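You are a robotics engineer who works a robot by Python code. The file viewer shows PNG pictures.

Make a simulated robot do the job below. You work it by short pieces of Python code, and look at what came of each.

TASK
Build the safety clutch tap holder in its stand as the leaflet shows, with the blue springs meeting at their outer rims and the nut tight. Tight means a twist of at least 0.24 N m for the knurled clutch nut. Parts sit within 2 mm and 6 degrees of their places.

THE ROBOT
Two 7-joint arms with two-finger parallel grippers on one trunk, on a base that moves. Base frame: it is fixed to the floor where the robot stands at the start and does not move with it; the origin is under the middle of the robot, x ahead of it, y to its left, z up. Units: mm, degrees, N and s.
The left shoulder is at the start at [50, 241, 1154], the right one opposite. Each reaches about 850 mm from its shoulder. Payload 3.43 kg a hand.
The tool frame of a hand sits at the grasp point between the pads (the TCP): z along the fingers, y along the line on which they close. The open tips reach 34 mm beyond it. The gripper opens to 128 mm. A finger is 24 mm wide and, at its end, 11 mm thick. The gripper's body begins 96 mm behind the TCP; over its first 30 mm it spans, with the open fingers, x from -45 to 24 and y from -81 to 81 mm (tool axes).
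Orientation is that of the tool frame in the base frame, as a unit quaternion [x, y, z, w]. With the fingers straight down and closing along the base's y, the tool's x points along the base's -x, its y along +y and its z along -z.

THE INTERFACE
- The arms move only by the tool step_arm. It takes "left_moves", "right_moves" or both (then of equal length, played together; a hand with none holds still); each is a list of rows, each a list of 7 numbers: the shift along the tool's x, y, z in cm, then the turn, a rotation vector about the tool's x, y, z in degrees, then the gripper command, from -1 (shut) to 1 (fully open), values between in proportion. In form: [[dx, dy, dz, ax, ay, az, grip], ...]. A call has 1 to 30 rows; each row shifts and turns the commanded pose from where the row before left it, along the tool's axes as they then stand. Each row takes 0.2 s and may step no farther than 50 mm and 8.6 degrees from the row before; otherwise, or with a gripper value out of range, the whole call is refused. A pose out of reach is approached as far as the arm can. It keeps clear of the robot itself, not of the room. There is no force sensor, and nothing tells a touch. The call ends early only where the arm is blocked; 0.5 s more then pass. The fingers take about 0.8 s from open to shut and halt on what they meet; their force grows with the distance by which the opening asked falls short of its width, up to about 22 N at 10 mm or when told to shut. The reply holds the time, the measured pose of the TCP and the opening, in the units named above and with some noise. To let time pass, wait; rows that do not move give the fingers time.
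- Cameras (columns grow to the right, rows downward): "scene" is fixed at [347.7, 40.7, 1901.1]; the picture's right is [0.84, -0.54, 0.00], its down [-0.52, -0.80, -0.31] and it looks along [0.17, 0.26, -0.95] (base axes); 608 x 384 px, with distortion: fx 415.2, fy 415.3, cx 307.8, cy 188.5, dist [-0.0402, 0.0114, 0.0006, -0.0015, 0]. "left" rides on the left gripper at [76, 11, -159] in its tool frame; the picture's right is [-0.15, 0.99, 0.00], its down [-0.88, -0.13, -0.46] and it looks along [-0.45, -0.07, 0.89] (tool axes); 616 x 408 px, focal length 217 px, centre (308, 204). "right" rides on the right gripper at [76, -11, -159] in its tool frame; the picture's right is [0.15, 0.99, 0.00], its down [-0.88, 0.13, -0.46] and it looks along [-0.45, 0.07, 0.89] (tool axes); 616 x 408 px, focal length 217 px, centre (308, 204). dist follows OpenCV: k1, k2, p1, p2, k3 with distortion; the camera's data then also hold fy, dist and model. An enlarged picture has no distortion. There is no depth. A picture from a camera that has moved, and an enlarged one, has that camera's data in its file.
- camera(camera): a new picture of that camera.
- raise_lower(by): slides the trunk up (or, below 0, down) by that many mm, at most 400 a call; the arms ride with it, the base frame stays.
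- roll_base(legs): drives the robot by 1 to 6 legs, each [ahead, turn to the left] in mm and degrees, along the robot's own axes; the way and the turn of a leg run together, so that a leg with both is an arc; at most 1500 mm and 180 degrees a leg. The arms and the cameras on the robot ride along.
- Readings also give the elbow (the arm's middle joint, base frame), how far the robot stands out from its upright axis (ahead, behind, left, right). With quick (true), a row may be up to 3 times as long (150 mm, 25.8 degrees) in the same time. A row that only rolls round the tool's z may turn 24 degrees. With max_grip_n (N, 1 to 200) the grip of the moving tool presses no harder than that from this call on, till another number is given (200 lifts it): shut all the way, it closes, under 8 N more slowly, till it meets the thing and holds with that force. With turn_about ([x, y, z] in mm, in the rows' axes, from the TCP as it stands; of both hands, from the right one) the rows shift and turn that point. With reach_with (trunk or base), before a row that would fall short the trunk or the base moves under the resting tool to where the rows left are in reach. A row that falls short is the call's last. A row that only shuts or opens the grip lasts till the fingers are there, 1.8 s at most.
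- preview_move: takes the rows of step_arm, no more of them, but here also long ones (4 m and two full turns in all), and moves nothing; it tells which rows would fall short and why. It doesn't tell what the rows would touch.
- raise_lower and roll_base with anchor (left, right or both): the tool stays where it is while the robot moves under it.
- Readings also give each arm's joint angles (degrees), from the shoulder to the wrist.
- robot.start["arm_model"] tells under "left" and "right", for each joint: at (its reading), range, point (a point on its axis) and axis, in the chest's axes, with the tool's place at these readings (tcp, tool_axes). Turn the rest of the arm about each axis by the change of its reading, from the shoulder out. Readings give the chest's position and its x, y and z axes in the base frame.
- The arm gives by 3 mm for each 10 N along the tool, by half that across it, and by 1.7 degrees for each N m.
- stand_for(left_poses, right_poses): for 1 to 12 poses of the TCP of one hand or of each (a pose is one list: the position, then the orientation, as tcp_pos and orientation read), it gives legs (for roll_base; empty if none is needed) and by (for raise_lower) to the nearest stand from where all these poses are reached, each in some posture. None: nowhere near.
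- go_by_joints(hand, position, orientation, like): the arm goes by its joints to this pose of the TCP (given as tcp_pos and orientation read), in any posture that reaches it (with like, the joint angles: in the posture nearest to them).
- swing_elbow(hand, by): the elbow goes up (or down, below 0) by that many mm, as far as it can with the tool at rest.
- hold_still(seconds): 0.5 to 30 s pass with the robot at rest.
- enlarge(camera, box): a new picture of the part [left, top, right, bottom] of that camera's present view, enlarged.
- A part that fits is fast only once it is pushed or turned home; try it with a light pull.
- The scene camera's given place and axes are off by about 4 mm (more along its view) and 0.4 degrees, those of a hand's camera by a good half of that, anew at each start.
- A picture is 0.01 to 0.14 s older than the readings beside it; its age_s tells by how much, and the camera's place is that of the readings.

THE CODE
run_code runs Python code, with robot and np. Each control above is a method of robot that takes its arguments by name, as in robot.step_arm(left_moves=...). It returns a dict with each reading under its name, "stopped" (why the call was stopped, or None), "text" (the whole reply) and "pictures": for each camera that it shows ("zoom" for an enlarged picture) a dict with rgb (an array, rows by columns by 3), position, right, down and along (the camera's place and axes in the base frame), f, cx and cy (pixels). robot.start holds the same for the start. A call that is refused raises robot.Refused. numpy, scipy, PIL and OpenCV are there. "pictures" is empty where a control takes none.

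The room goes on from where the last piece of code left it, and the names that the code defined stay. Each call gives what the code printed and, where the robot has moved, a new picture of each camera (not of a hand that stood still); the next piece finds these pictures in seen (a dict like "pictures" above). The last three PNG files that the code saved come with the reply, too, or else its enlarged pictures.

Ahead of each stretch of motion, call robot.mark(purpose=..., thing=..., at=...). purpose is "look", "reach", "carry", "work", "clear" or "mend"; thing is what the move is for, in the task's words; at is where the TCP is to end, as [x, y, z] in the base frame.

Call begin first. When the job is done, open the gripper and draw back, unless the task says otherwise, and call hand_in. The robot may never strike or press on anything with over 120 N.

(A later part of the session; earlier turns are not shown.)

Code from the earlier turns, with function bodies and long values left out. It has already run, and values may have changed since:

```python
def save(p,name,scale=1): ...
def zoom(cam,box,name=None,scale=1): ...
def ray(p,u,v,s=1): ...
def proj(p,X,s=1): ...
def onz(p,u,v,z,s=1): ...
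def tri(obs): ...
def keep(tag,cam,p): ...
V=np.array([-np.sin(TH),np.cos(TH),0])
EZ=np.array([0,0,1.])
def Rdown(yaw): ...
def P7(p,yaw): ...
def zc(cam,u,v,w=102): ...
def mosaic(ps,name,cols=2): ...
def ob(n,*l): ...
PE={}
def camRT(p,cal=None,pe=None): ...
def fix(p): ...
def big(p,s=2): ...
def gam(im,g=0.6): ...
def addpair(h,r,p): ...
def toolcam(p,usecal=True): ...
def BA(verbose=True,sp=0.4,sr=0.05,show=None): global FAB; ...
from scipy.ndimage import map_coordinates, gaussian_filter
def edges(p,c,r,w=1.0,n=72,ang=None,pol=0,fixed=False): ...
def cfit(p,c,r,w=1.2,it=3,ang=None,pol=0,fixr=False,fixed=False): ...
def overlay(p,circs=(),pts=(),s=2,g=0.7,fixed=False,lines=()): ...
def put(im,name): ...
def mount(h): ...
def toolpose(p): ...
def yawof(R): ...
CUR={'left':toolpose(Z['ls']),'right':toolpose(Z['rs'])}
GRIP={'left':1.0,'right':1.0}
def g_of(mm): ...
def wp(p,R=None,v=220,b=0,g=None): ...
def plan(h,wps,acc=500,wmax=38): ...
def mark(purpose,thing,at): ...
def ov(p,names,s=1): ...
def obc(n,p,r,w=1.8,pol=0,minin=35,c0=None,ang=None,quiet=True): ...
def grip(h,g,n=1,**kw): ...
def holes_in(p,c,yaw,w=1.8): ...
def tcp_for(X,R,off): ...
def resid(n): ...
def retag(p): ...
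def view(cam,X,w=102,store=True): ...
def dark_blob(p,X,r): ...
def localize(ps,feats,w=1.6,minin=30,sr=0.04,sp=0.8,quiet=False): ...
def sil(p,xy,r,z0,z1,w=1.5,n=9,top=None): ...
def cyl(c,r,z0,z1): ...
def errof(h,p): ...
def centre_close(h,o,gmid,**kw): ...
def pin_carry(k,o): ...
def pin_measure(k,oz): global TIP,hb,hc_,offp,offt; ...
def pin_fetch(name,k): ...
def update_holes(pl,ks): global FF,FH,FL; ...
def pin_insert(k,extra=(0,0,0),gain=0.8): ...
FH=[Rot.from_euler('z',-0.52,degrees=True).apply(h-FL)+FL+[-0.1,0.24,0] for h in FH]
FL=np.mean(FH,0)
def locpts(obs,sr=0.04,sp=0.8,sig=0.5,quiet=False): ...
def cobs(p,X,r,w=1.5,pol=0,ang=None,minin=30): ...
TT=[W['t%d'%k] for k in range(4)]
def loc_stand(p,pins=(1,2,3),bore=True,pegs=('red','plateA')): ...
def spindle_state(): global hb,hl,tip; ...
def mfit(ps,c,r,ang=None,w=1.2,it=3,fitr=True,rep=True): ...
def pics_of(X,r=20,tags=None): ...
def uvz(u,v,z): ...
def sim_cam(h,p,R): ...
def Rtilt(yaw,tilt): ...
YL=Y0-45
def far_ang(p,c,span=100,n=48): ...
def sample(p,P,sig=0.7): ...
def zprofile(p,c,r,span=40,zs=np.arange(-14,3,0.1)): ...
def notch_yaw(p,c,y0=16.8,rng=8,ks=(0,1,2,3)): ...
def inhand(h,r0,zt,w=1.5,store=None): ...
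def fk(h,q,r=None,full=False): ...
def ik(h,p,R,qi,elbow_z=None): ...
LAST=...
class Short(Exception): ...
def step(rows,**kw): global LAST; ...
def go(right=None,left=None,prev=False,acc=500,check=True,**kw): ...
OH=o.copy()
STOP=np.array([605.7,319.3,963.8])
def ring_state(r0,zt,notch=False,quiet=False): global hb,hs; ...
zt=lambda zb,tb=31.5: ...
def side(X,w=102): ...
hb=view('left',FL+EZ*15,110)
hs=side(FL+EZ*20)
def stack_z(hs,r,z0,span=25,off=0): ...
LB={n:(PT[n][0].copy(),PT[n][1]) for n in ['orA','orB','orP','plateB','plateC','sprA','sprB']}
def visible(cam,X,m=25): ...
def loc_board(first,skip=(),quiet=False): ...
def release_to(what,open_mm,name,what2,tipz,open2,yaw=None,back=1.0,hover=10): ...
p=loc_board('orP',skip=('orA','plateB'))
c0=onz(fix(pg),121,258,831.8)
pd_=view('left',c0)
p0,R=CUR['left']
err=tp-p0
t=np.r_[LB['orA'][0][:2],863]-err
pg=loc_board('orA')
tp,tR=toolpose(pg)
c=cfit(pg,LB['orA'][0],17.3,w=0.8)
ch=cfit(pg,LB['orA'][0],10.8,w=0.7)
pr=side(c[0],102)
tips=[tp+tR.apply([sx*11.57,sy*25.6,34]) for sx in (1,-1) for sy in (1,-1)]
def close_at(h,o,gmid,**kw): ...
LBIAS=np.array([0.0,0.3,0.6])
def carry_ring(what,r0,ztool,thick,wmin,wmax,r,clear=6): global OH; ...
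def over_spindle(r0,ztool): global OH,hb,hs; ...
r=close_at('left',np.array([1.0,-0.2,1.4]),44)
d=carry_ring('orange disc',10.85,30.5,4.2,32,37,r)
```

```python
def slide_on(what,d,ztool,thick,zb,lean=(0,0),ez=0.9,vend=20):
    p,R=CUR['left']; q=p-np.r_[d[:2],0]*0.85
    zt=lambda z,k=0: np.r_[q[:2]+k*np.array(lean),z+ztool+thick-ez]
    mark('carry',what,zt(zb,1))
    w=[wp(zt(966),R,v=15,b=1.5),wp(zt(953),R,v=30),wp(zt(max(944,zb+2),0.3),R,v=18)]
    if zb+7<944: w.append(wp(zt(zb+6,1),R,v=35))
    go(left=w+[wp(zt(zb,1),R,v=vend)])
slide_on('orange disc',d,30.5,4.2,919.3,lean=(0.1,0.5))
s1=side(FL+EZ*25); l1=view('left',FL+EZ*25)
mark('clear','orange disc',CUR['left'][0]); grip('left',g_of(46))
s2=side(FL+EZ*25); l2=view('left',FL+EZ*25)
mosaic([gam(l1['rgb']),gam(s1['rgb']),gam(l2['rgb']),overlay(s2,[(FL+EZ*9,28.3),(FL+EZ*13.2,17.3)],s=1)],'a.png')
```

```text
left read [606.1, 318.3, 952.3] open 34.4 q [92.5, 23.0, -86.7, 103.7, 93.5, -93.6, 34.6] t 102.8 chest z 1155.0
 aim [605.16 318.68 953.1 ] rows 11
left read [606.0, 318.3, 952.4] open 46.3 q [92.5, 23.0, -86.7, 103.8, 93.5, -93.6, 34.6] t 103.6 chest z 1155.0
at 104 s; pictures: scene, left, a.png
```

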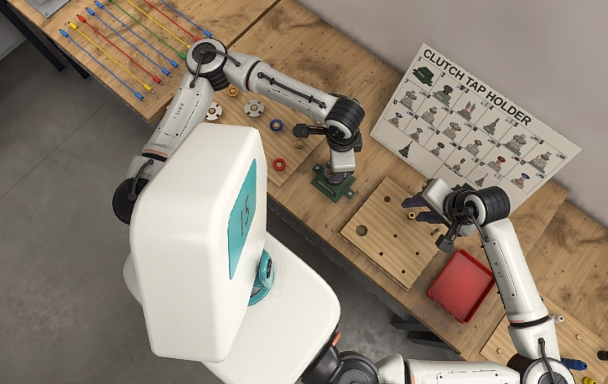

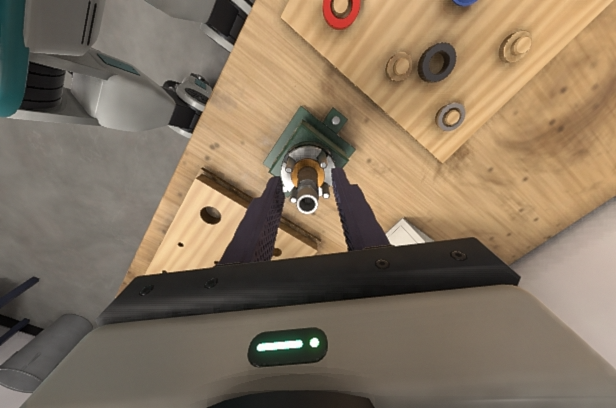

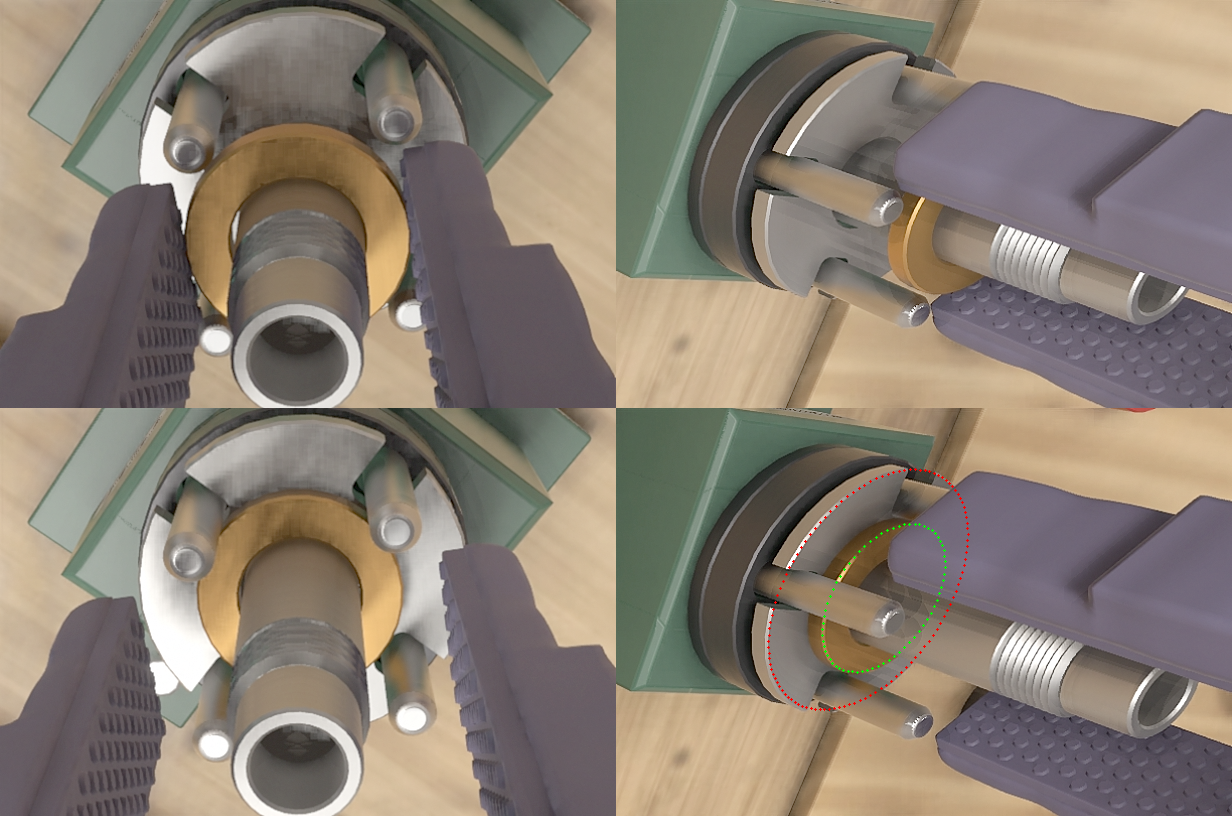

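```python
del LB['orA']
def to_part(name,what2,tipz,open2,yaw=None,hover=12,first=None):
    p0,R=CUR['left']; yaw=YL if yaw is None else yaw
    t=np.r_[LB[name][0][:2],tipz+34+hover]; d=t-p0; d[2]=0; d/=np.linalg.norm(d)
    mark('reach',what2,t)
    go(left=[wp(np.r_[p0[:2],1020],R,v=150,b=14),wp(np.r_[p0[:2],1020]+d*55,R,v=230,b=40),wp(t+EZ*55,yaw,v=230,b=45,g=g_of(open2)),wp(t,yaw,v=110)])
    p=loc_board(first or name); p=view('left',LB[name][0]); tp,tR=toolpose(p); print('tcp',tp,'err',tp-CUR['left'][0],'tilt',tR.apply([0,0,100])[:2])
    s=side(FL+EZ*30); mosaic([overlay(p,[LB[name]],s=1),gam(s['rgb'])],'a.png'); return p
pg=to_part('plateB','steel plate',833.5,72)
c=cfit(pg,LB['plateB'][0],10.82,w=0.8); print(c,notch_yaw(pg,c[0]))
```

```text
left read [536.5, 622.1, 880.7] open 71.6 q [81.4, 68.0, -86.4, 104.0, 85.9, -86.5, -10.3] t 106.8 chest z 1155.5
 aim [534.98 622.63 879.5 ] rows 14
loc l_471.4_668.1_1040.6 5 [ 0.    0.    0.05  1.09  1.91 -1.51] res px [1.5 0.8 1.4 1.  0.8]
tcp [536.13 622.97 880.85] err [1.15 0.34 1.35] tilt [-0.1  -0.04]
(array([534.89, 622.89, 840.5 ]), 10.82, 0.012, 72) (16.699999999999974, 4.5)
at 107 s; pictures: scene, left, a.png
```

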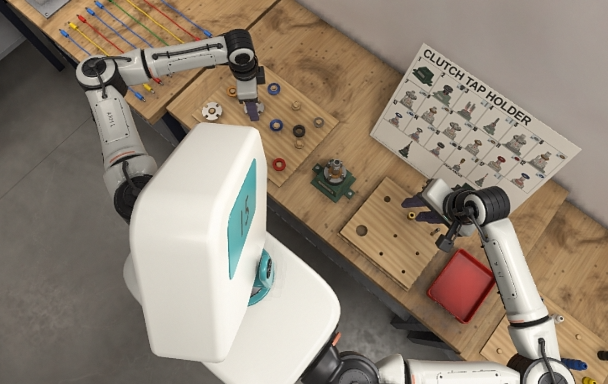

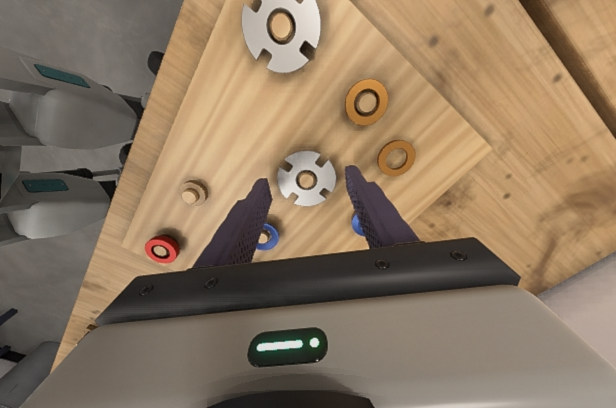

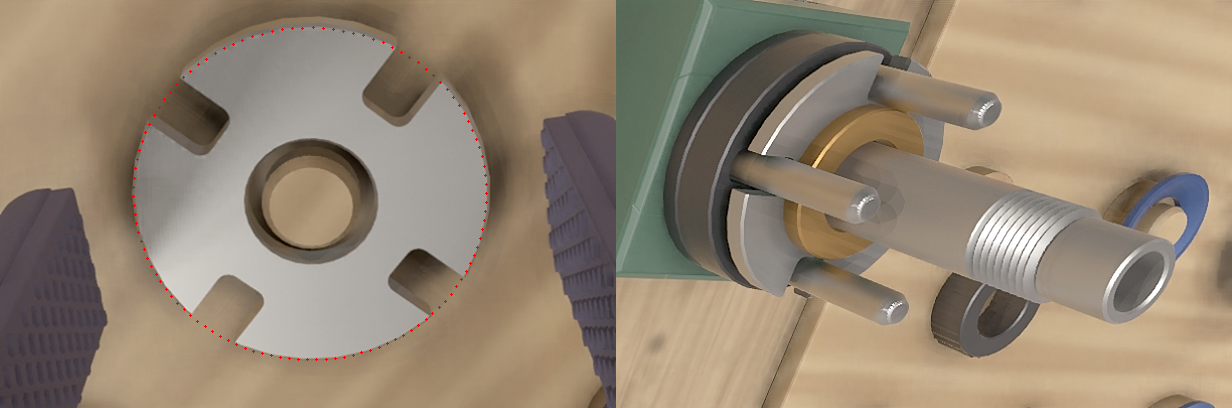

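```python
def pick(what,pg,c,ztool,gmid,v=50,**kw):
    tp,tR=toolpose(pg); p,R=CUR['left']; t=p+(np.asarray(c)-tR.apply([0,0,ztool])-tp)
    mark('reach',what,t); go(left=[wp(t,R,v=v,g=g_of(gmid))]); return grip('left',-1,**kw)
r=pick('steel plate',pg,c[0],27.5,66); del LB['plateB']
d=carry_ring('steel plate',10.82,27.5,5,54,59,r)
def lower_ref(z,r0=28.4):
    """centre of the top plate on the stack against the spindle's top, in the left picture"""
    tp,tR=toolpose(hb); s0=tp+tR.apply(OH)-d; p=view('left',np.r_[s0[:2],z],110)
    c=cfit(p,np.r_[s0[:2],z],r0,w=1.8,ang=far_ang(p,s0,80)+180,fixr=True)
    pins=[cfit(p,np.r_[s0[:2]+(FH[k]-FL)[:2],919.6],2.7,w=2.0) for k in (1,2)]
    print('plate - spindle top',c[0]-s0,c[2:],'pins',[((x[0]-s0-(FH[k]-FL))[:2],x[3]) for k,x in zip((1,2),pins)])
    return (c[0]-s0)[:2]
if d is not None:
    ln=lower_ref(894); tp,tR=toolpose(hb); print(notch_yaw(hb,tp+tR.apply(OH)))
```

```text
left read [533.6, 621.8, 868.2] open 65.9 q [79.9, 68.1, -86.9, 103.9, 84.8, -84.8, -10.3] t 107.8 chest z 1155.5
 aim [533.77 622.56 866.66] rows 2
left read [533.7, 621.7, 868.2] open 56.7 q [79.9, 68.1, -86.9, 103.9, 84.9, -84.8, -10.3] t 109.0 chest z 1155.5
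in hand [-0.3   0.02 27.5 ] 10.83 0.015 72
left read [604.9, 319.6, 1001.5] open 56.7 q [97.9, 22.7, -83.5, 102.2, 99.2, -97.7, 34.3] t 112.3 chest z 1151.5
 aim [ 605.43  319.12 1001.7 ] rows 14
ring in tool [-0.32  0.03 27.5 ] 10.82 59 | ring-spindle [ 0.44  0.81 10.89] fit (0.039, 43) inner [ 0.37 -0.05  0.  ] (0.018, 31) | tilt [0.22 0.11]
plate - spindle top [ -0.12   1.38 -69.8 ] (0.044, 29) pins [(array([1.91, 0.26]), 30), (array([ 1.49, -0.17]), 32)]
(16.599999999999973, 4.5)
at 112 s; pictures: scene, left, a.png
```

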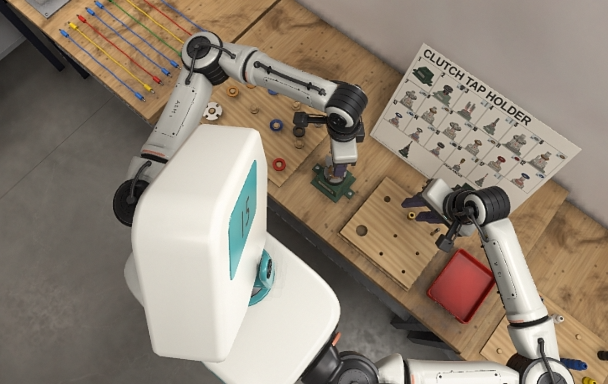

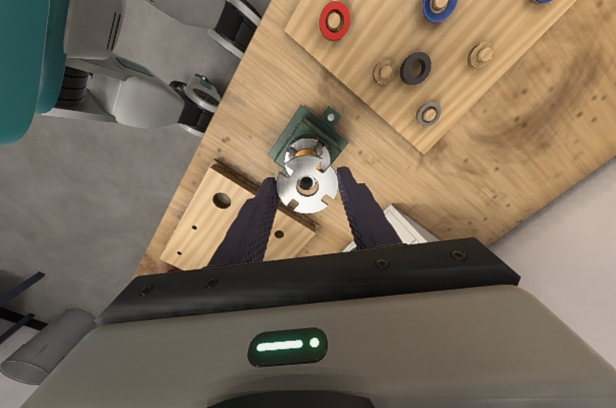

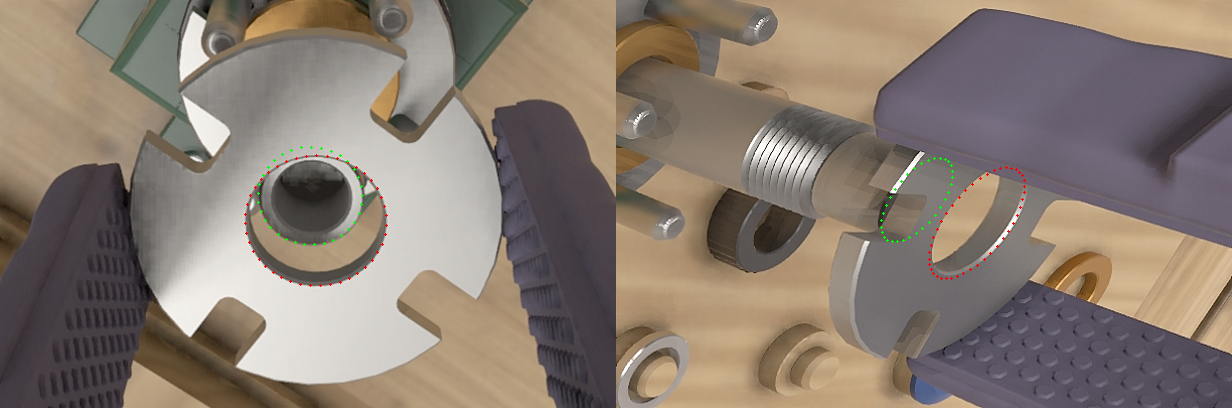

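```python
def pins_in(p,zp,guess):
    c=cfit(p,np.r_[guess[:2],zp],28.4,w=3,it=4,ang=far_ang(p,guess,110)+180,fixr=True); print('plate',c)
    s=cfit(p,np.r_[c[0][:2],963.8],6.5,w=2.5,it=4); print('spindle top - plate',(s[0]-c[0])[:2],s[1:])
    out=[]
    for k in range(4):
        x=cfit(p,np.r_[c[0][:2]+(FH[k]-FL)[:2],919.6],2.6,w=1.9,it=4); out.append((x[0]-c[0]-(FH[k]-FL))[:2]); print(k,out[-1],x[1:]); TT[k]=x[0]
    return c[0],s[0],np.array(out)
TT0=[t.copy() for t in TT]
c_,s_,pn=pins_in(l2,894,FL+[-1,-2,0])
put(overlay(l2,[(c_,28.4),(s_,6.5)]+[(t,2.7) for t in TT]),'a.png'); TT=TT0
```

```text
plate (array([605.16, 320.05, 894.  ]), 28.4, 0.067, 25)
spindle top - plate [ 0.77 -1.42] (6.56, 0.01, 62)
0 [ 0.77 -1.22] (2.38, 0.063, 51)
1 [ 1.71 -0.69] (2.12, 0.045, 65)
2 [ 0.42 -0.39] (3.39, 0.151, 32)
3 [ 1.31 -1.2 ] (3.0, 0.256, 25)
at 112 s; pictures: a.png
```

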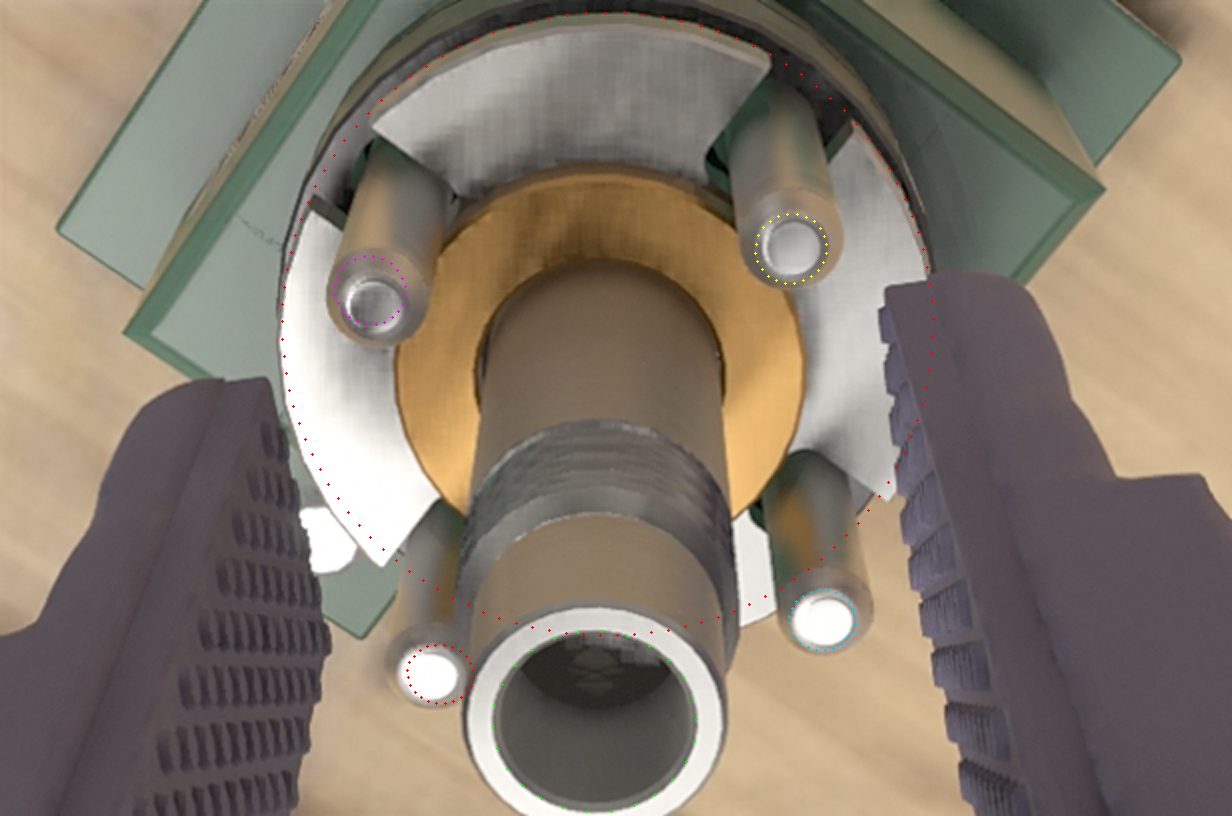

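```python
def slide_plate(d,ztool,zb,lean,ez=0.6):
    p,R=CUR['left']; q=p-np.r_[d[:2],0]*0.85; thick=5
    zt=lambda z,k=0: np.r_[q[:2]+k*np.array(lean),z+ztool+thick-ez]
    mark('carry','steel plate',zt(zb,1))
    go(left=[wp(zt(966),R,v=15,b=1.5),wp(zt(953),R,v=30),wp(zt(944,0.4),R,v=18),wp(zt(923,1),R,v=35),wp(zt(914,1),R,v=12),wp(zt(zb,1),R,v=18)])
slide_plate(d,27.5,897.2,(0.3,0.5))
s1=side(FL+EZ*25); l1=view('left',FL+EZ*25,110)
mosaic([gam(l1['rgb']),overlay(s1,[(FL+EZ*9,28.3),(FL+EZ*18.2,28.3)],s=1)],'a.png')
```

```text
left read [605.7, 319.2, 930.8] open 56.7 q [90.8, 23.1, -88.1, 104.0, 91.4, -92.0, 34.7] t 116.2 chest z 1151.6
 aim [605.35 318.94 929.1 ] rows 18
at 116 s; pictures: scene, left, a.png
```

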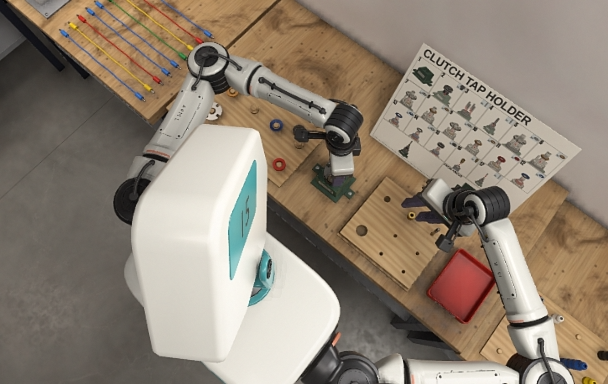

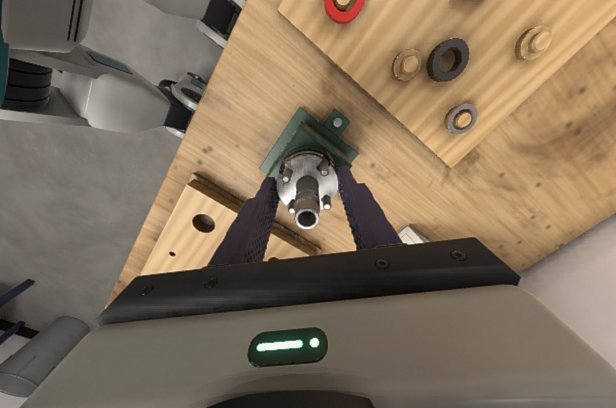

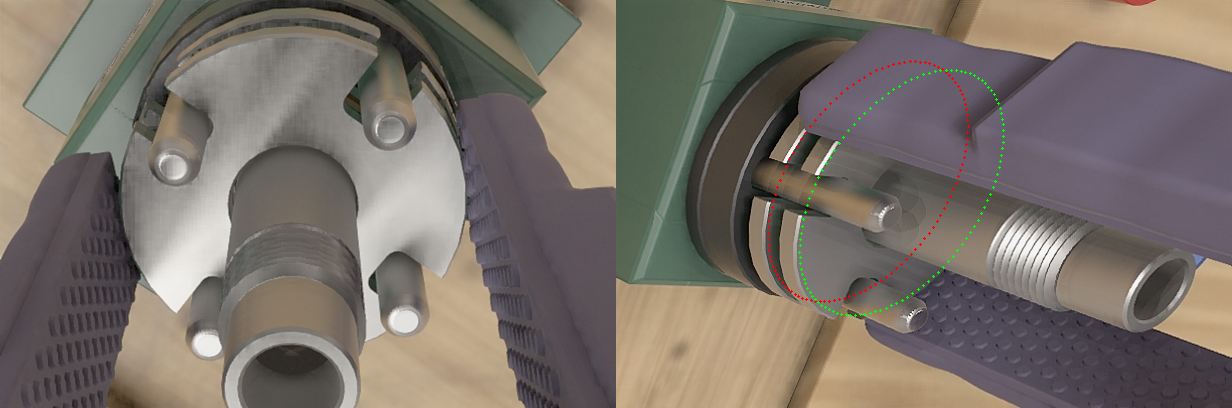

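```python
def let_go(what,open_mm,back=1.0):
    p0,R=CUR['left']; mark('clear',what,p0+EZ*back)
    step({'left':[[0,0,-back/10,0,0,0,GRIP['left']],[0,0,0,0,0,0,g_of(open_mm)]]} if back else {'left':[[0,0,0,0,0,0,g_of(open_mm)]]}); CUR['left']=(p0+EZ*back,R)
let_go('steel plate',68,0)
pg=to_part('orP','orange disc',835.5,50)
c=cfit(pg,LB['orP'][0],17.25,w=0.8); ch=cfit(pg,c[0],10.82,w=0.6); print(c,ch)
```

```text
left read [606.3, 318.5, 929.8] open 67.9 q [90.7, 23.1, -88.2, 104.1, 91.2, -91.8, 34.8] t 116.9 chest z 1151.4
left read [509.8, 704.2, 880.9] open 49.9 q [82.0, 74.5, -87.2, 95.0, 87.6, -85.2, -25.7] t 120.9 chest z 1156.5
 aim [510.48 704.03 881.5 ] rows 16
loc l_445.5_750.6_1038.8 3 [ 0.    0.01 -0.02  1.22  2.04 -0.29] res px [1.1 2.8 0.5]
tcp [510.32 705.15 880.38] err [-0.15  1.12 -1.12] tilt [-0.08 -0.27]
(array([510.4 , 703.94, 840.6 ]), 17.22, 0.027, 56) (array([510.43, 703.93, 840.6 ]), 10.82, 0.017, 72)
at 121 s; pictures: scene, left, a.png
```

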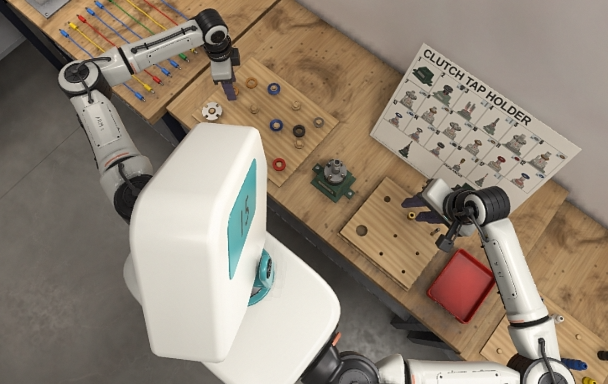

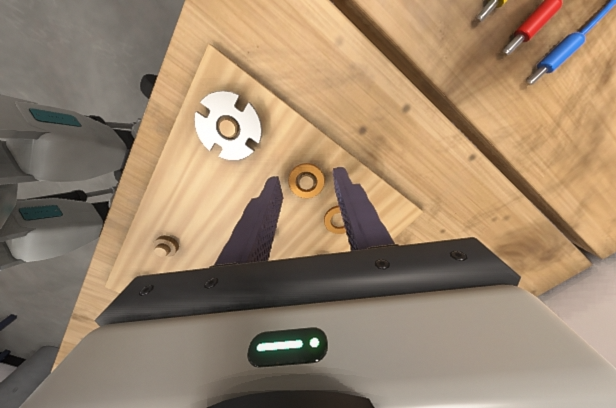

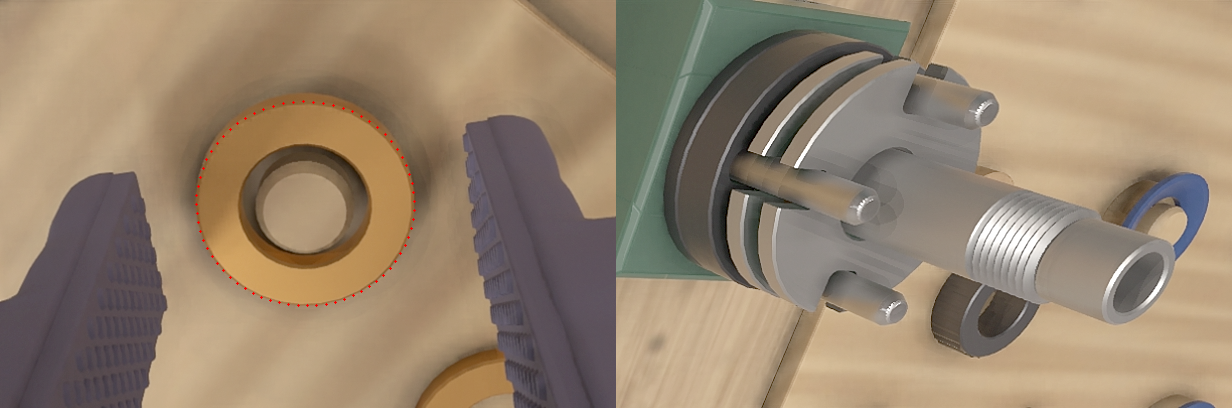

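```python
r=pick('orange disc',pg,ch[0],29.8,44); del LB['orP']
d=carry_ring('orange disc',10.82,29.8,4.1,32,37,r)
```

```text
left read [510.5, 704.2, 870.4] open 44.2 q [81.0, 74.2, -87.6, 94.9, 87.1, -84.0, -25.4] t 121.6 chest z 1156.5
 aim [510.61 702.89 871.52] rows 2
left read [510.5, 704.2, 870.5] open 33.9 q [81.0, 74.2, -87.6, 94.9, 87.1, -84.0, -25.4] t 123.1 chest z 1156.5
in hand [ 1.2  0.2 29.8] 10.74 0.012 72
left read [607.0, 317.2, 1003.8] open 33.9 q [97.3, 22.3, -83.2, 101.8, 98.7, -97.8, 34.4] t 126.8 chest z 1156.9
 aim [ 606.66  318.25 1003.1 ] rows 16
ring in tool [ 0.92  0.21 29.8 ] 10.55 56 | ring-spindle [ 2.04 -0.34 11.06] fit (0.148, 23) inner [ 0.56 -0.89  0.  ] (0.166, 15) | tilt [-0.01 -0.35]
at 127 s; pictures: scene, left, a.png
```

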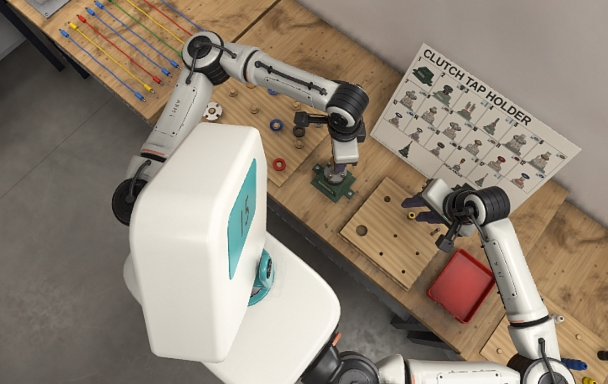

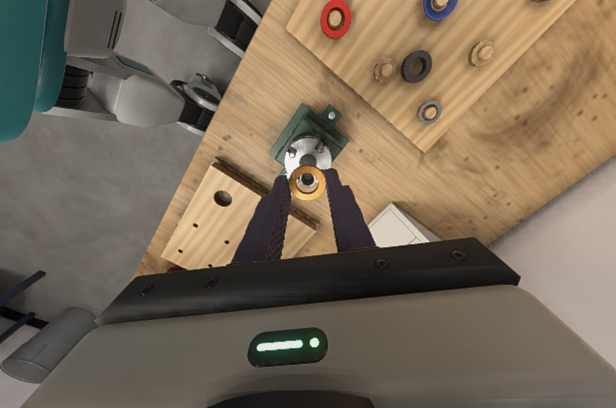

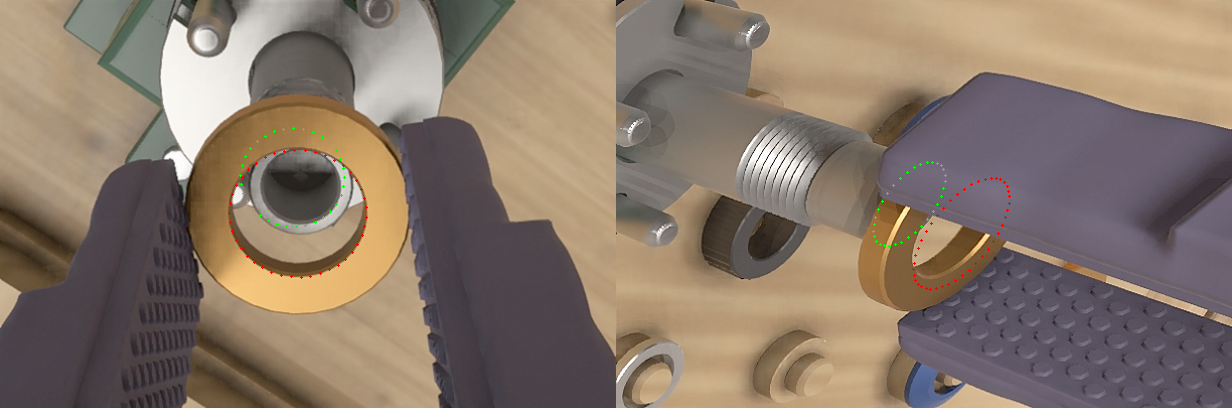

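```python
def csearch(p,c0,radii,ang,rng=3.5,st=0.15,sig=0.8):
    im=gaussian_filter(p['rgb'].astype(float),(sig,sig,0)); q=fix(p); A=np.radians(np.asarray(ang)); e=np.stack([np.cos(A),np.sin(A),0*A],-1)
    g=np.arange(-rng,rng+1e-6,st); C=np.stack(np.meshgrid(g,g,[0.],indexing='ij'),-1).reshape(-1,3)+c0; sc=0
    def smp(P):
        uv=proj(q,P)-0.5; return np.stack([map_coordinates(im[...,k],[uv[...,1],uv[...,0]],order=1) for k in range(3)],-1)
    for r in radii: sc=sc+np.sqrt(np.linalg.norm(smp(C[:,None]+(r+.17)*e)-smp(C[:,None]+(r-.17)*e),axis=-1)).mean(1)
    return C[sc.argmax()],round(float(sc.max()/np.median(sc)),2)
def over_spindle(r0,ztool,rim=None):
    global hb,hs,OH
    hb=view('left',CUR['left'][0]-EZ*(ztool+6),102); hs=side(np.r_[STOP[:2],STOP[2]+2])
    tp,tR=toolpose(hb); c=tp+tR.apply(np.r_[OH[:2],ztool])
    if rim: c=cfit(hb,c,rim,w=0.8,ang=far_ang(hb,c,110),fixr=True)[0]
    OH=tR.inv().apply(c-tp)
    s0=np.r_[tp[:2]-CUR['left'][0][:2]-LBIAS[:2]+STOP[:2],STOP[2]]
    s,qual=csearch(hb,s0,[8.4,6.5,6.1],far_ang(hb,s0,85))
    d=c-s; print('ring in tool',OH,'| ring-spindle',d,'quality',qual,'| tilt',tR.apply([0,0,100])[:2])
    ss=csearch(hs,STOP,[8.4],far_ang(hs,STOP,50)-110,rng=1.2)[0]
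    mosaic([overlay(hb,[(c,r0),(s,8.4),(s,6.5)],s=1),overlay(hs,[(STOP+d,r0),(STOP,8.4)],s=1)],'a.png')
    return d
OH=np.array([1.2+0.5,0.2-0.1,31.1])
d=over_spindle(10.82,31.1,17.25)
```

```text
ring in tool [ 0.67  0.09 31.1 ] | ring-spindle [ 0.01 -0.71  9.76] quality 2.07 | tilt [-0.01 -0.35]
at 127 s; pictures: a.png
```

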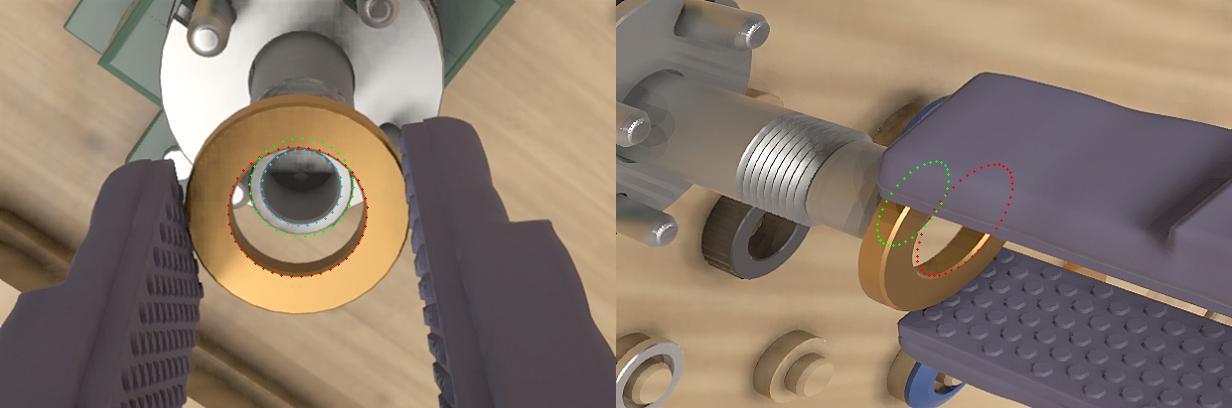

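```python
slide_on('orange disc',d,31.1,4.1,918.8,lean=(0.1,0.4))
let_go('orange disc',46,0)
s2=side(FL+EZ*25); l2=view('left',FL+EZ*25)
mosaic([gam(l2['rgb']),overlay(s2,[(FL+EZ*18,28.3),(FL+EZ*22.2,17.3)],s=1)],'a.png')
def preview_pts(h,pts,R):
    p,R0=CUR[h]; rows=[]
    for x in pts: rows.append([float(a) for a in np.r_[R0.inv().apply(x-p)/10,(R0.inv()*R).as_rotvec(degrees=True),GRIP[h]]]); p,R0=np.array(x),R
    return robot.preview_move(**{h+'_moves':rows})['text']
C=LB['plateC'][0]; p0=CUR['left'][0]
print(preview_pts('left',[np.r_[p0[:2],1020],C+EZ*95,C+EZ*27,np.r_[C[:2],1000],np.r_[p0[:2],1020],np.r_[p0[:2],940]],Rdown(YL)))
print(LAST['left_elbow'])
```

```text
left read [606.3, 320.4, 953.5] open 33.9 q [92.3, 23.0, -86.4, 103.5, 93.2, -93.8, 34.5] t 129.3 chest z 1156.9
 aim [606.76 319.26 953.1 ] rows 11
left read [606.5, 320.4, 953.6] open 46.0 q [92.2, 23.0, -86.4, 103.5, 93.2, -93.8, 34.5] t 130.0 chest z 1156.9
every row is in reach
[452.4, 576.4, 1170.1]
at 130 s; pictures: scene, left, a.png
```

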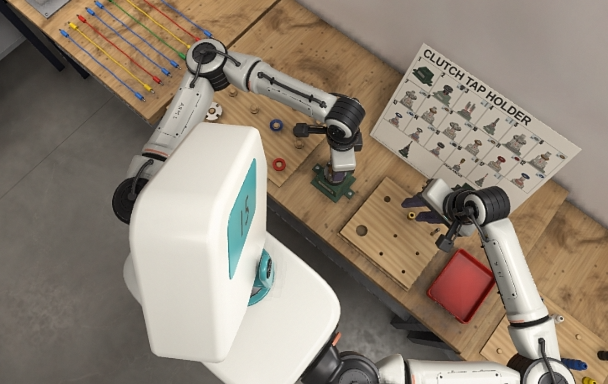

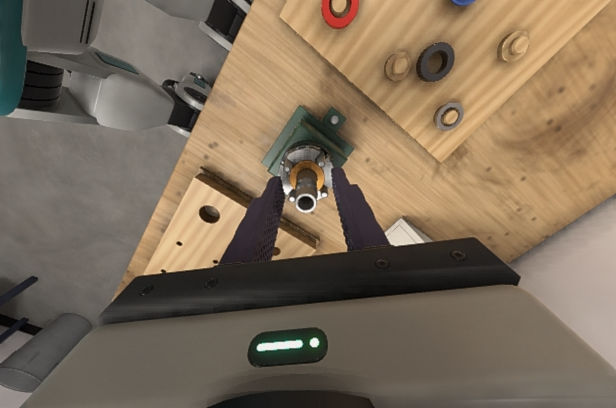

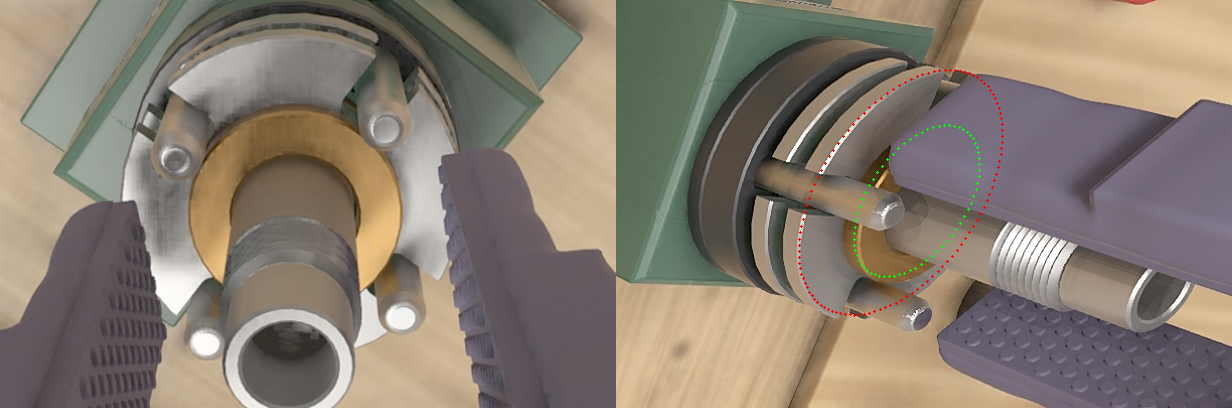

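```python
pg=to_part('plateC','steel plate',833.5,72)
c=cfit(pg,LB['plateC'][0],10.82,w=0.9); print(c,notch_yaw(pg,c[0]))
```

```text
left read [429.5, 679.6, 880.1] open 72.2 q [77.9, 89.4, -85.1, 112.9, 87.2, -83.3, -22.8] t 133.8 chest z 1154.3
 aim [429.13 679.79 879.5 ] rows 15
loc l_365.2_726.1_1038.0 1 [ 0.01 -0.    0.    1.1   1.89 -0.07] res px [0.]
tcp [430.05 680.25 879.94] err [0.92 0.45 0.44] tilt [ 0.11 -0.3 ]
(array([429.23, 679.66, 840.57]), 10.81, 0.013, 72) (16.699999999999974, 4.5)
at 134 s; pictures: scene, left, a.png
```

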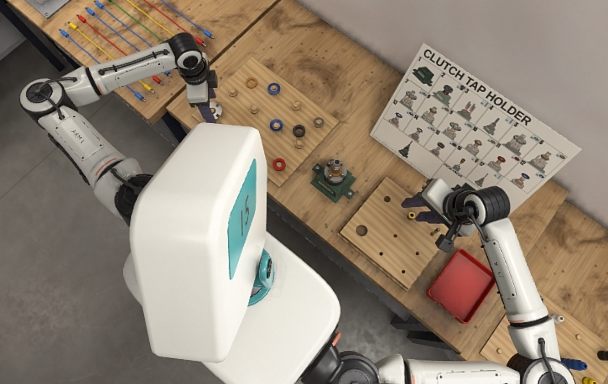

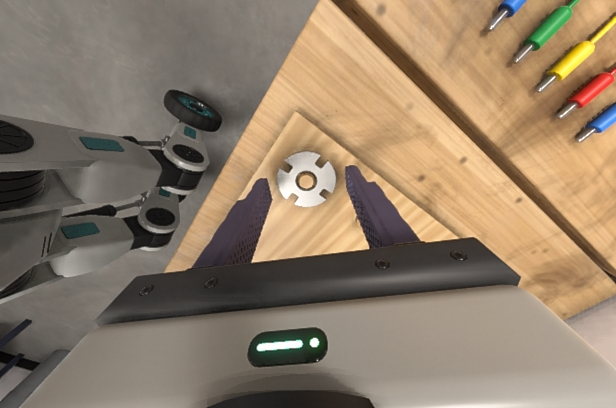

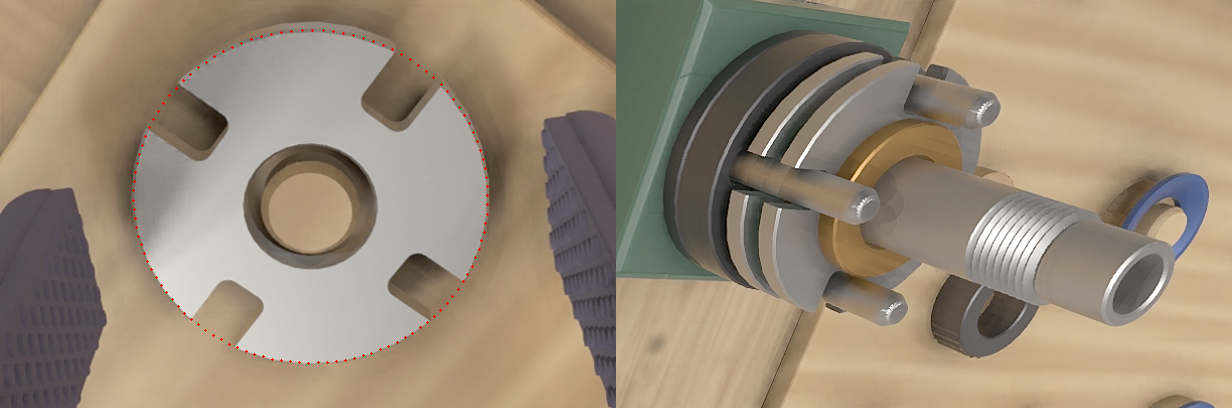

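```python
def carry_ring(what,r0,ztool,thick,wmin,wmax,r,clear=6,rim=None,yaw=None):
    global OH,ZT
    pi_,o,rr,e,k=inhand('left',r0,ztool); ZT=ztool+(r0/rr-1)*(ztool+158.5)
    if abs(ZT-ztool)>2.2: ZT=ztool
    pi_,o,rr2,e,k=inhand('left',r0,ZT); print('in hand',o,rr,rr2,e,k); OH=o.copy()
    if not (wmin<r['left_opening']<wmax) or k<35: print('check the grip'); put(gam(big(pi_)),'a.png'); return
    p0,R0=CUR['left']; R=Rdown(YL if yaw is None else yaw); hov=np.r_[STOP[:2],STOP[2]+clear+ZT+thick]-R.apply([o[0],o[1],0])-LBIAS
    dd=hov-p0; dd[2]=0; L_=np.linalg.norm(dd); dd/=L_
    mark('carry',what,hov)
    go(left=[wp(p0+EZ*14,R0,v=50),wp(p0+EZ*45,R0,v=150,b=25),wp(np.r_[hov[:2],1025]-dd*min(110,L_*0.7),R,v=230,b=55),wp(hov+EZ*18,R,v=200,b=17),wp(hov,R,v=70)])
    return over_spindle(r0,ZT,rim)
r=pick('steel plate',pg,c[0],27.5,66); del LB['plateC']
d=carry_ring('steel plate',10.82,27.5,5,54,59,r)
if d is not None:
    tp,tR=toolpose(hb); print(notch_yaw(hb,tp+tR.apply(OH)))
```

```text
left read [428.8, 679.4, 868.3] open 65.9 q [76.6, 89.2, -86.0, 112.8, 86.4, -81.4, -22.6] t 134.9 chest z 1154.3
 aim [428.28 679.29 867.64] rows 2
left read [428.8, 679.4, 868.4] open 57.2 q [76.6, 89.2, -86.0, 112.7, 86.4, -81.4, -22.6] t 136.0 chest z 1154.3
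in hand [ 0.31  0.02 28.19] 10.78 10.82 0.014 72
left read [606.1, 319.2, 1002.2] open 57.2 q [97.1, 22.4, -83.0, 101.9, 98.6, -97.9, 34.1] t 139.4 chest z 1154.8
 aim [ 605.97  318.83 1002.39] rows 15
ring in tool [ 0.31  0.02 28.19] | ring-spindle [ 0.2  -0.93 11.24] quality 2.07 | tilt [-0.01 -0.28]
(16.599999999999973, 4.5)
at 139 s; pictures: scene, left, a.png
```

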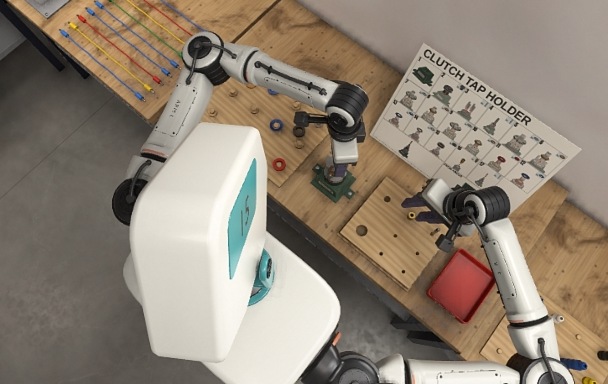

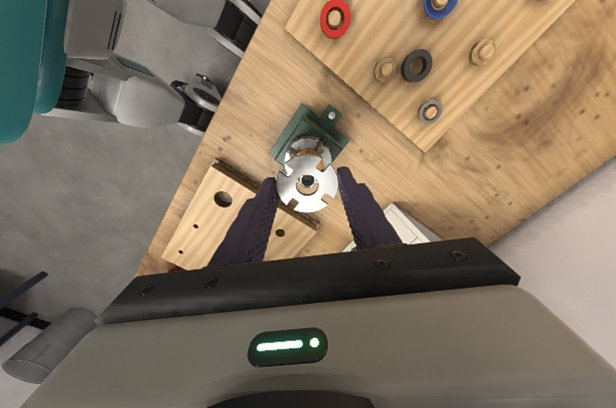

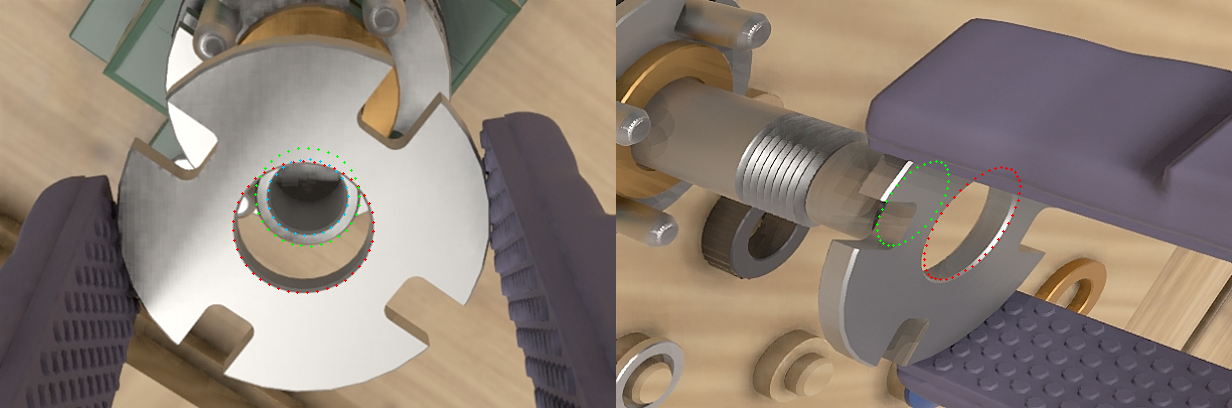

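```python
slide_plate(d,ZT,906.2,(0.1,0.1))
s1=side(FL+EZ*25); l1=view('left',FL+EZ*30,110)
mosaic([gam(l1['rgb']),overlay(s1,[(FL+EZ*9,28.3),(FL+EZ*18,28.3),(FL+EZ*27,28.3)],s=1)],'a.png')
pb=side(LB['orB'][0]); print(cfit(pb,LB['orB'][0],17.65,w=2,ang=far_ang(pb,LB['orB'][0],110),fixr=True),LB['orB'])
```

```text
left read [605.7, 319.0, 943.0] open 57.2 q [92.9, 23.2, -88.3, 103.8, 93.5, -92.0, 34.1] t 142.9 chest z 1149.4
 aim [605.9  319.72 938.79] rows 16
(array([572.73, 704.32, 832.37]), 17.65, 0.126, 23) (array([572.48, 704.17, 832.37]), 17.65)
at 143 s; pictures: scene, left, a.png
```

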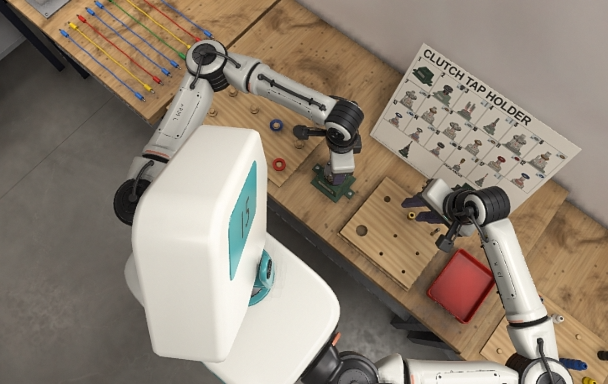

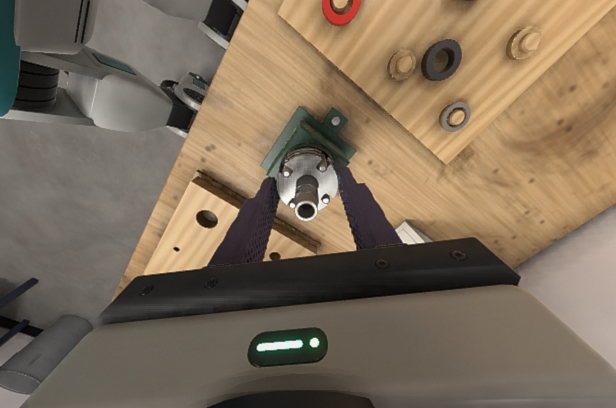

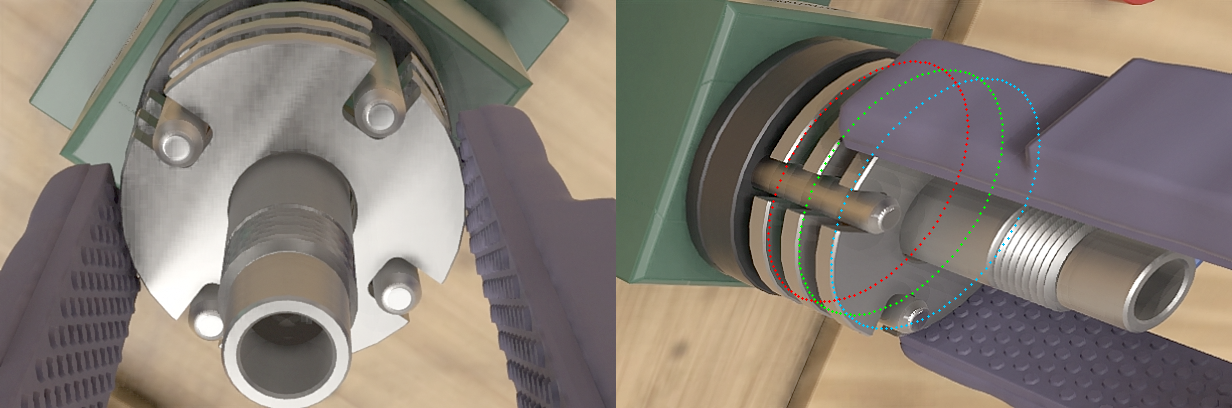

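```python
s1=side(FL+EZ*20-V*15,102); print(stack_z(s1,28.4,900,8,off=32),stack_z(s1,28.4,912,8,off=32))
u,v=proj(fix(s1),FL+EZ*20-V*10,4)
put(gam(big(s1,4),0.55)[max(0,int(v)-600):int(v)+600,max(0,int(u)-500):int(u)+500],'a.png')
l1=view('left',FL+EZ*25); put(gam(big(l1,2),0.7),'b.png')
tp,tR=toolpose(l1); c=cfit(l1,tp+tR.apply(OH),28.35,w=1.0,ang=far_ang(l1,tp,120)); print(c,tR.inv().apply(c[0]-tp),OH,tR.apply([0,0,100]))
```

```text
[(892.4, 12.9), (893.4, 22.6), (898.0, 21.9), (902.1, 14.5), (903.0, 25.0)] [(908.1, 21.2), (912.2, 17.9), (913.1, 22.6)]
(array([605.15, 316.75, 913.28]), 28.4, 0.054, 29) [ 0.26  0.03 28.19] [ 0.31  0.02 28.19] [  -0.02   -0.39 -100.  ]
at 143 s; pictures: a.png, b.png
```

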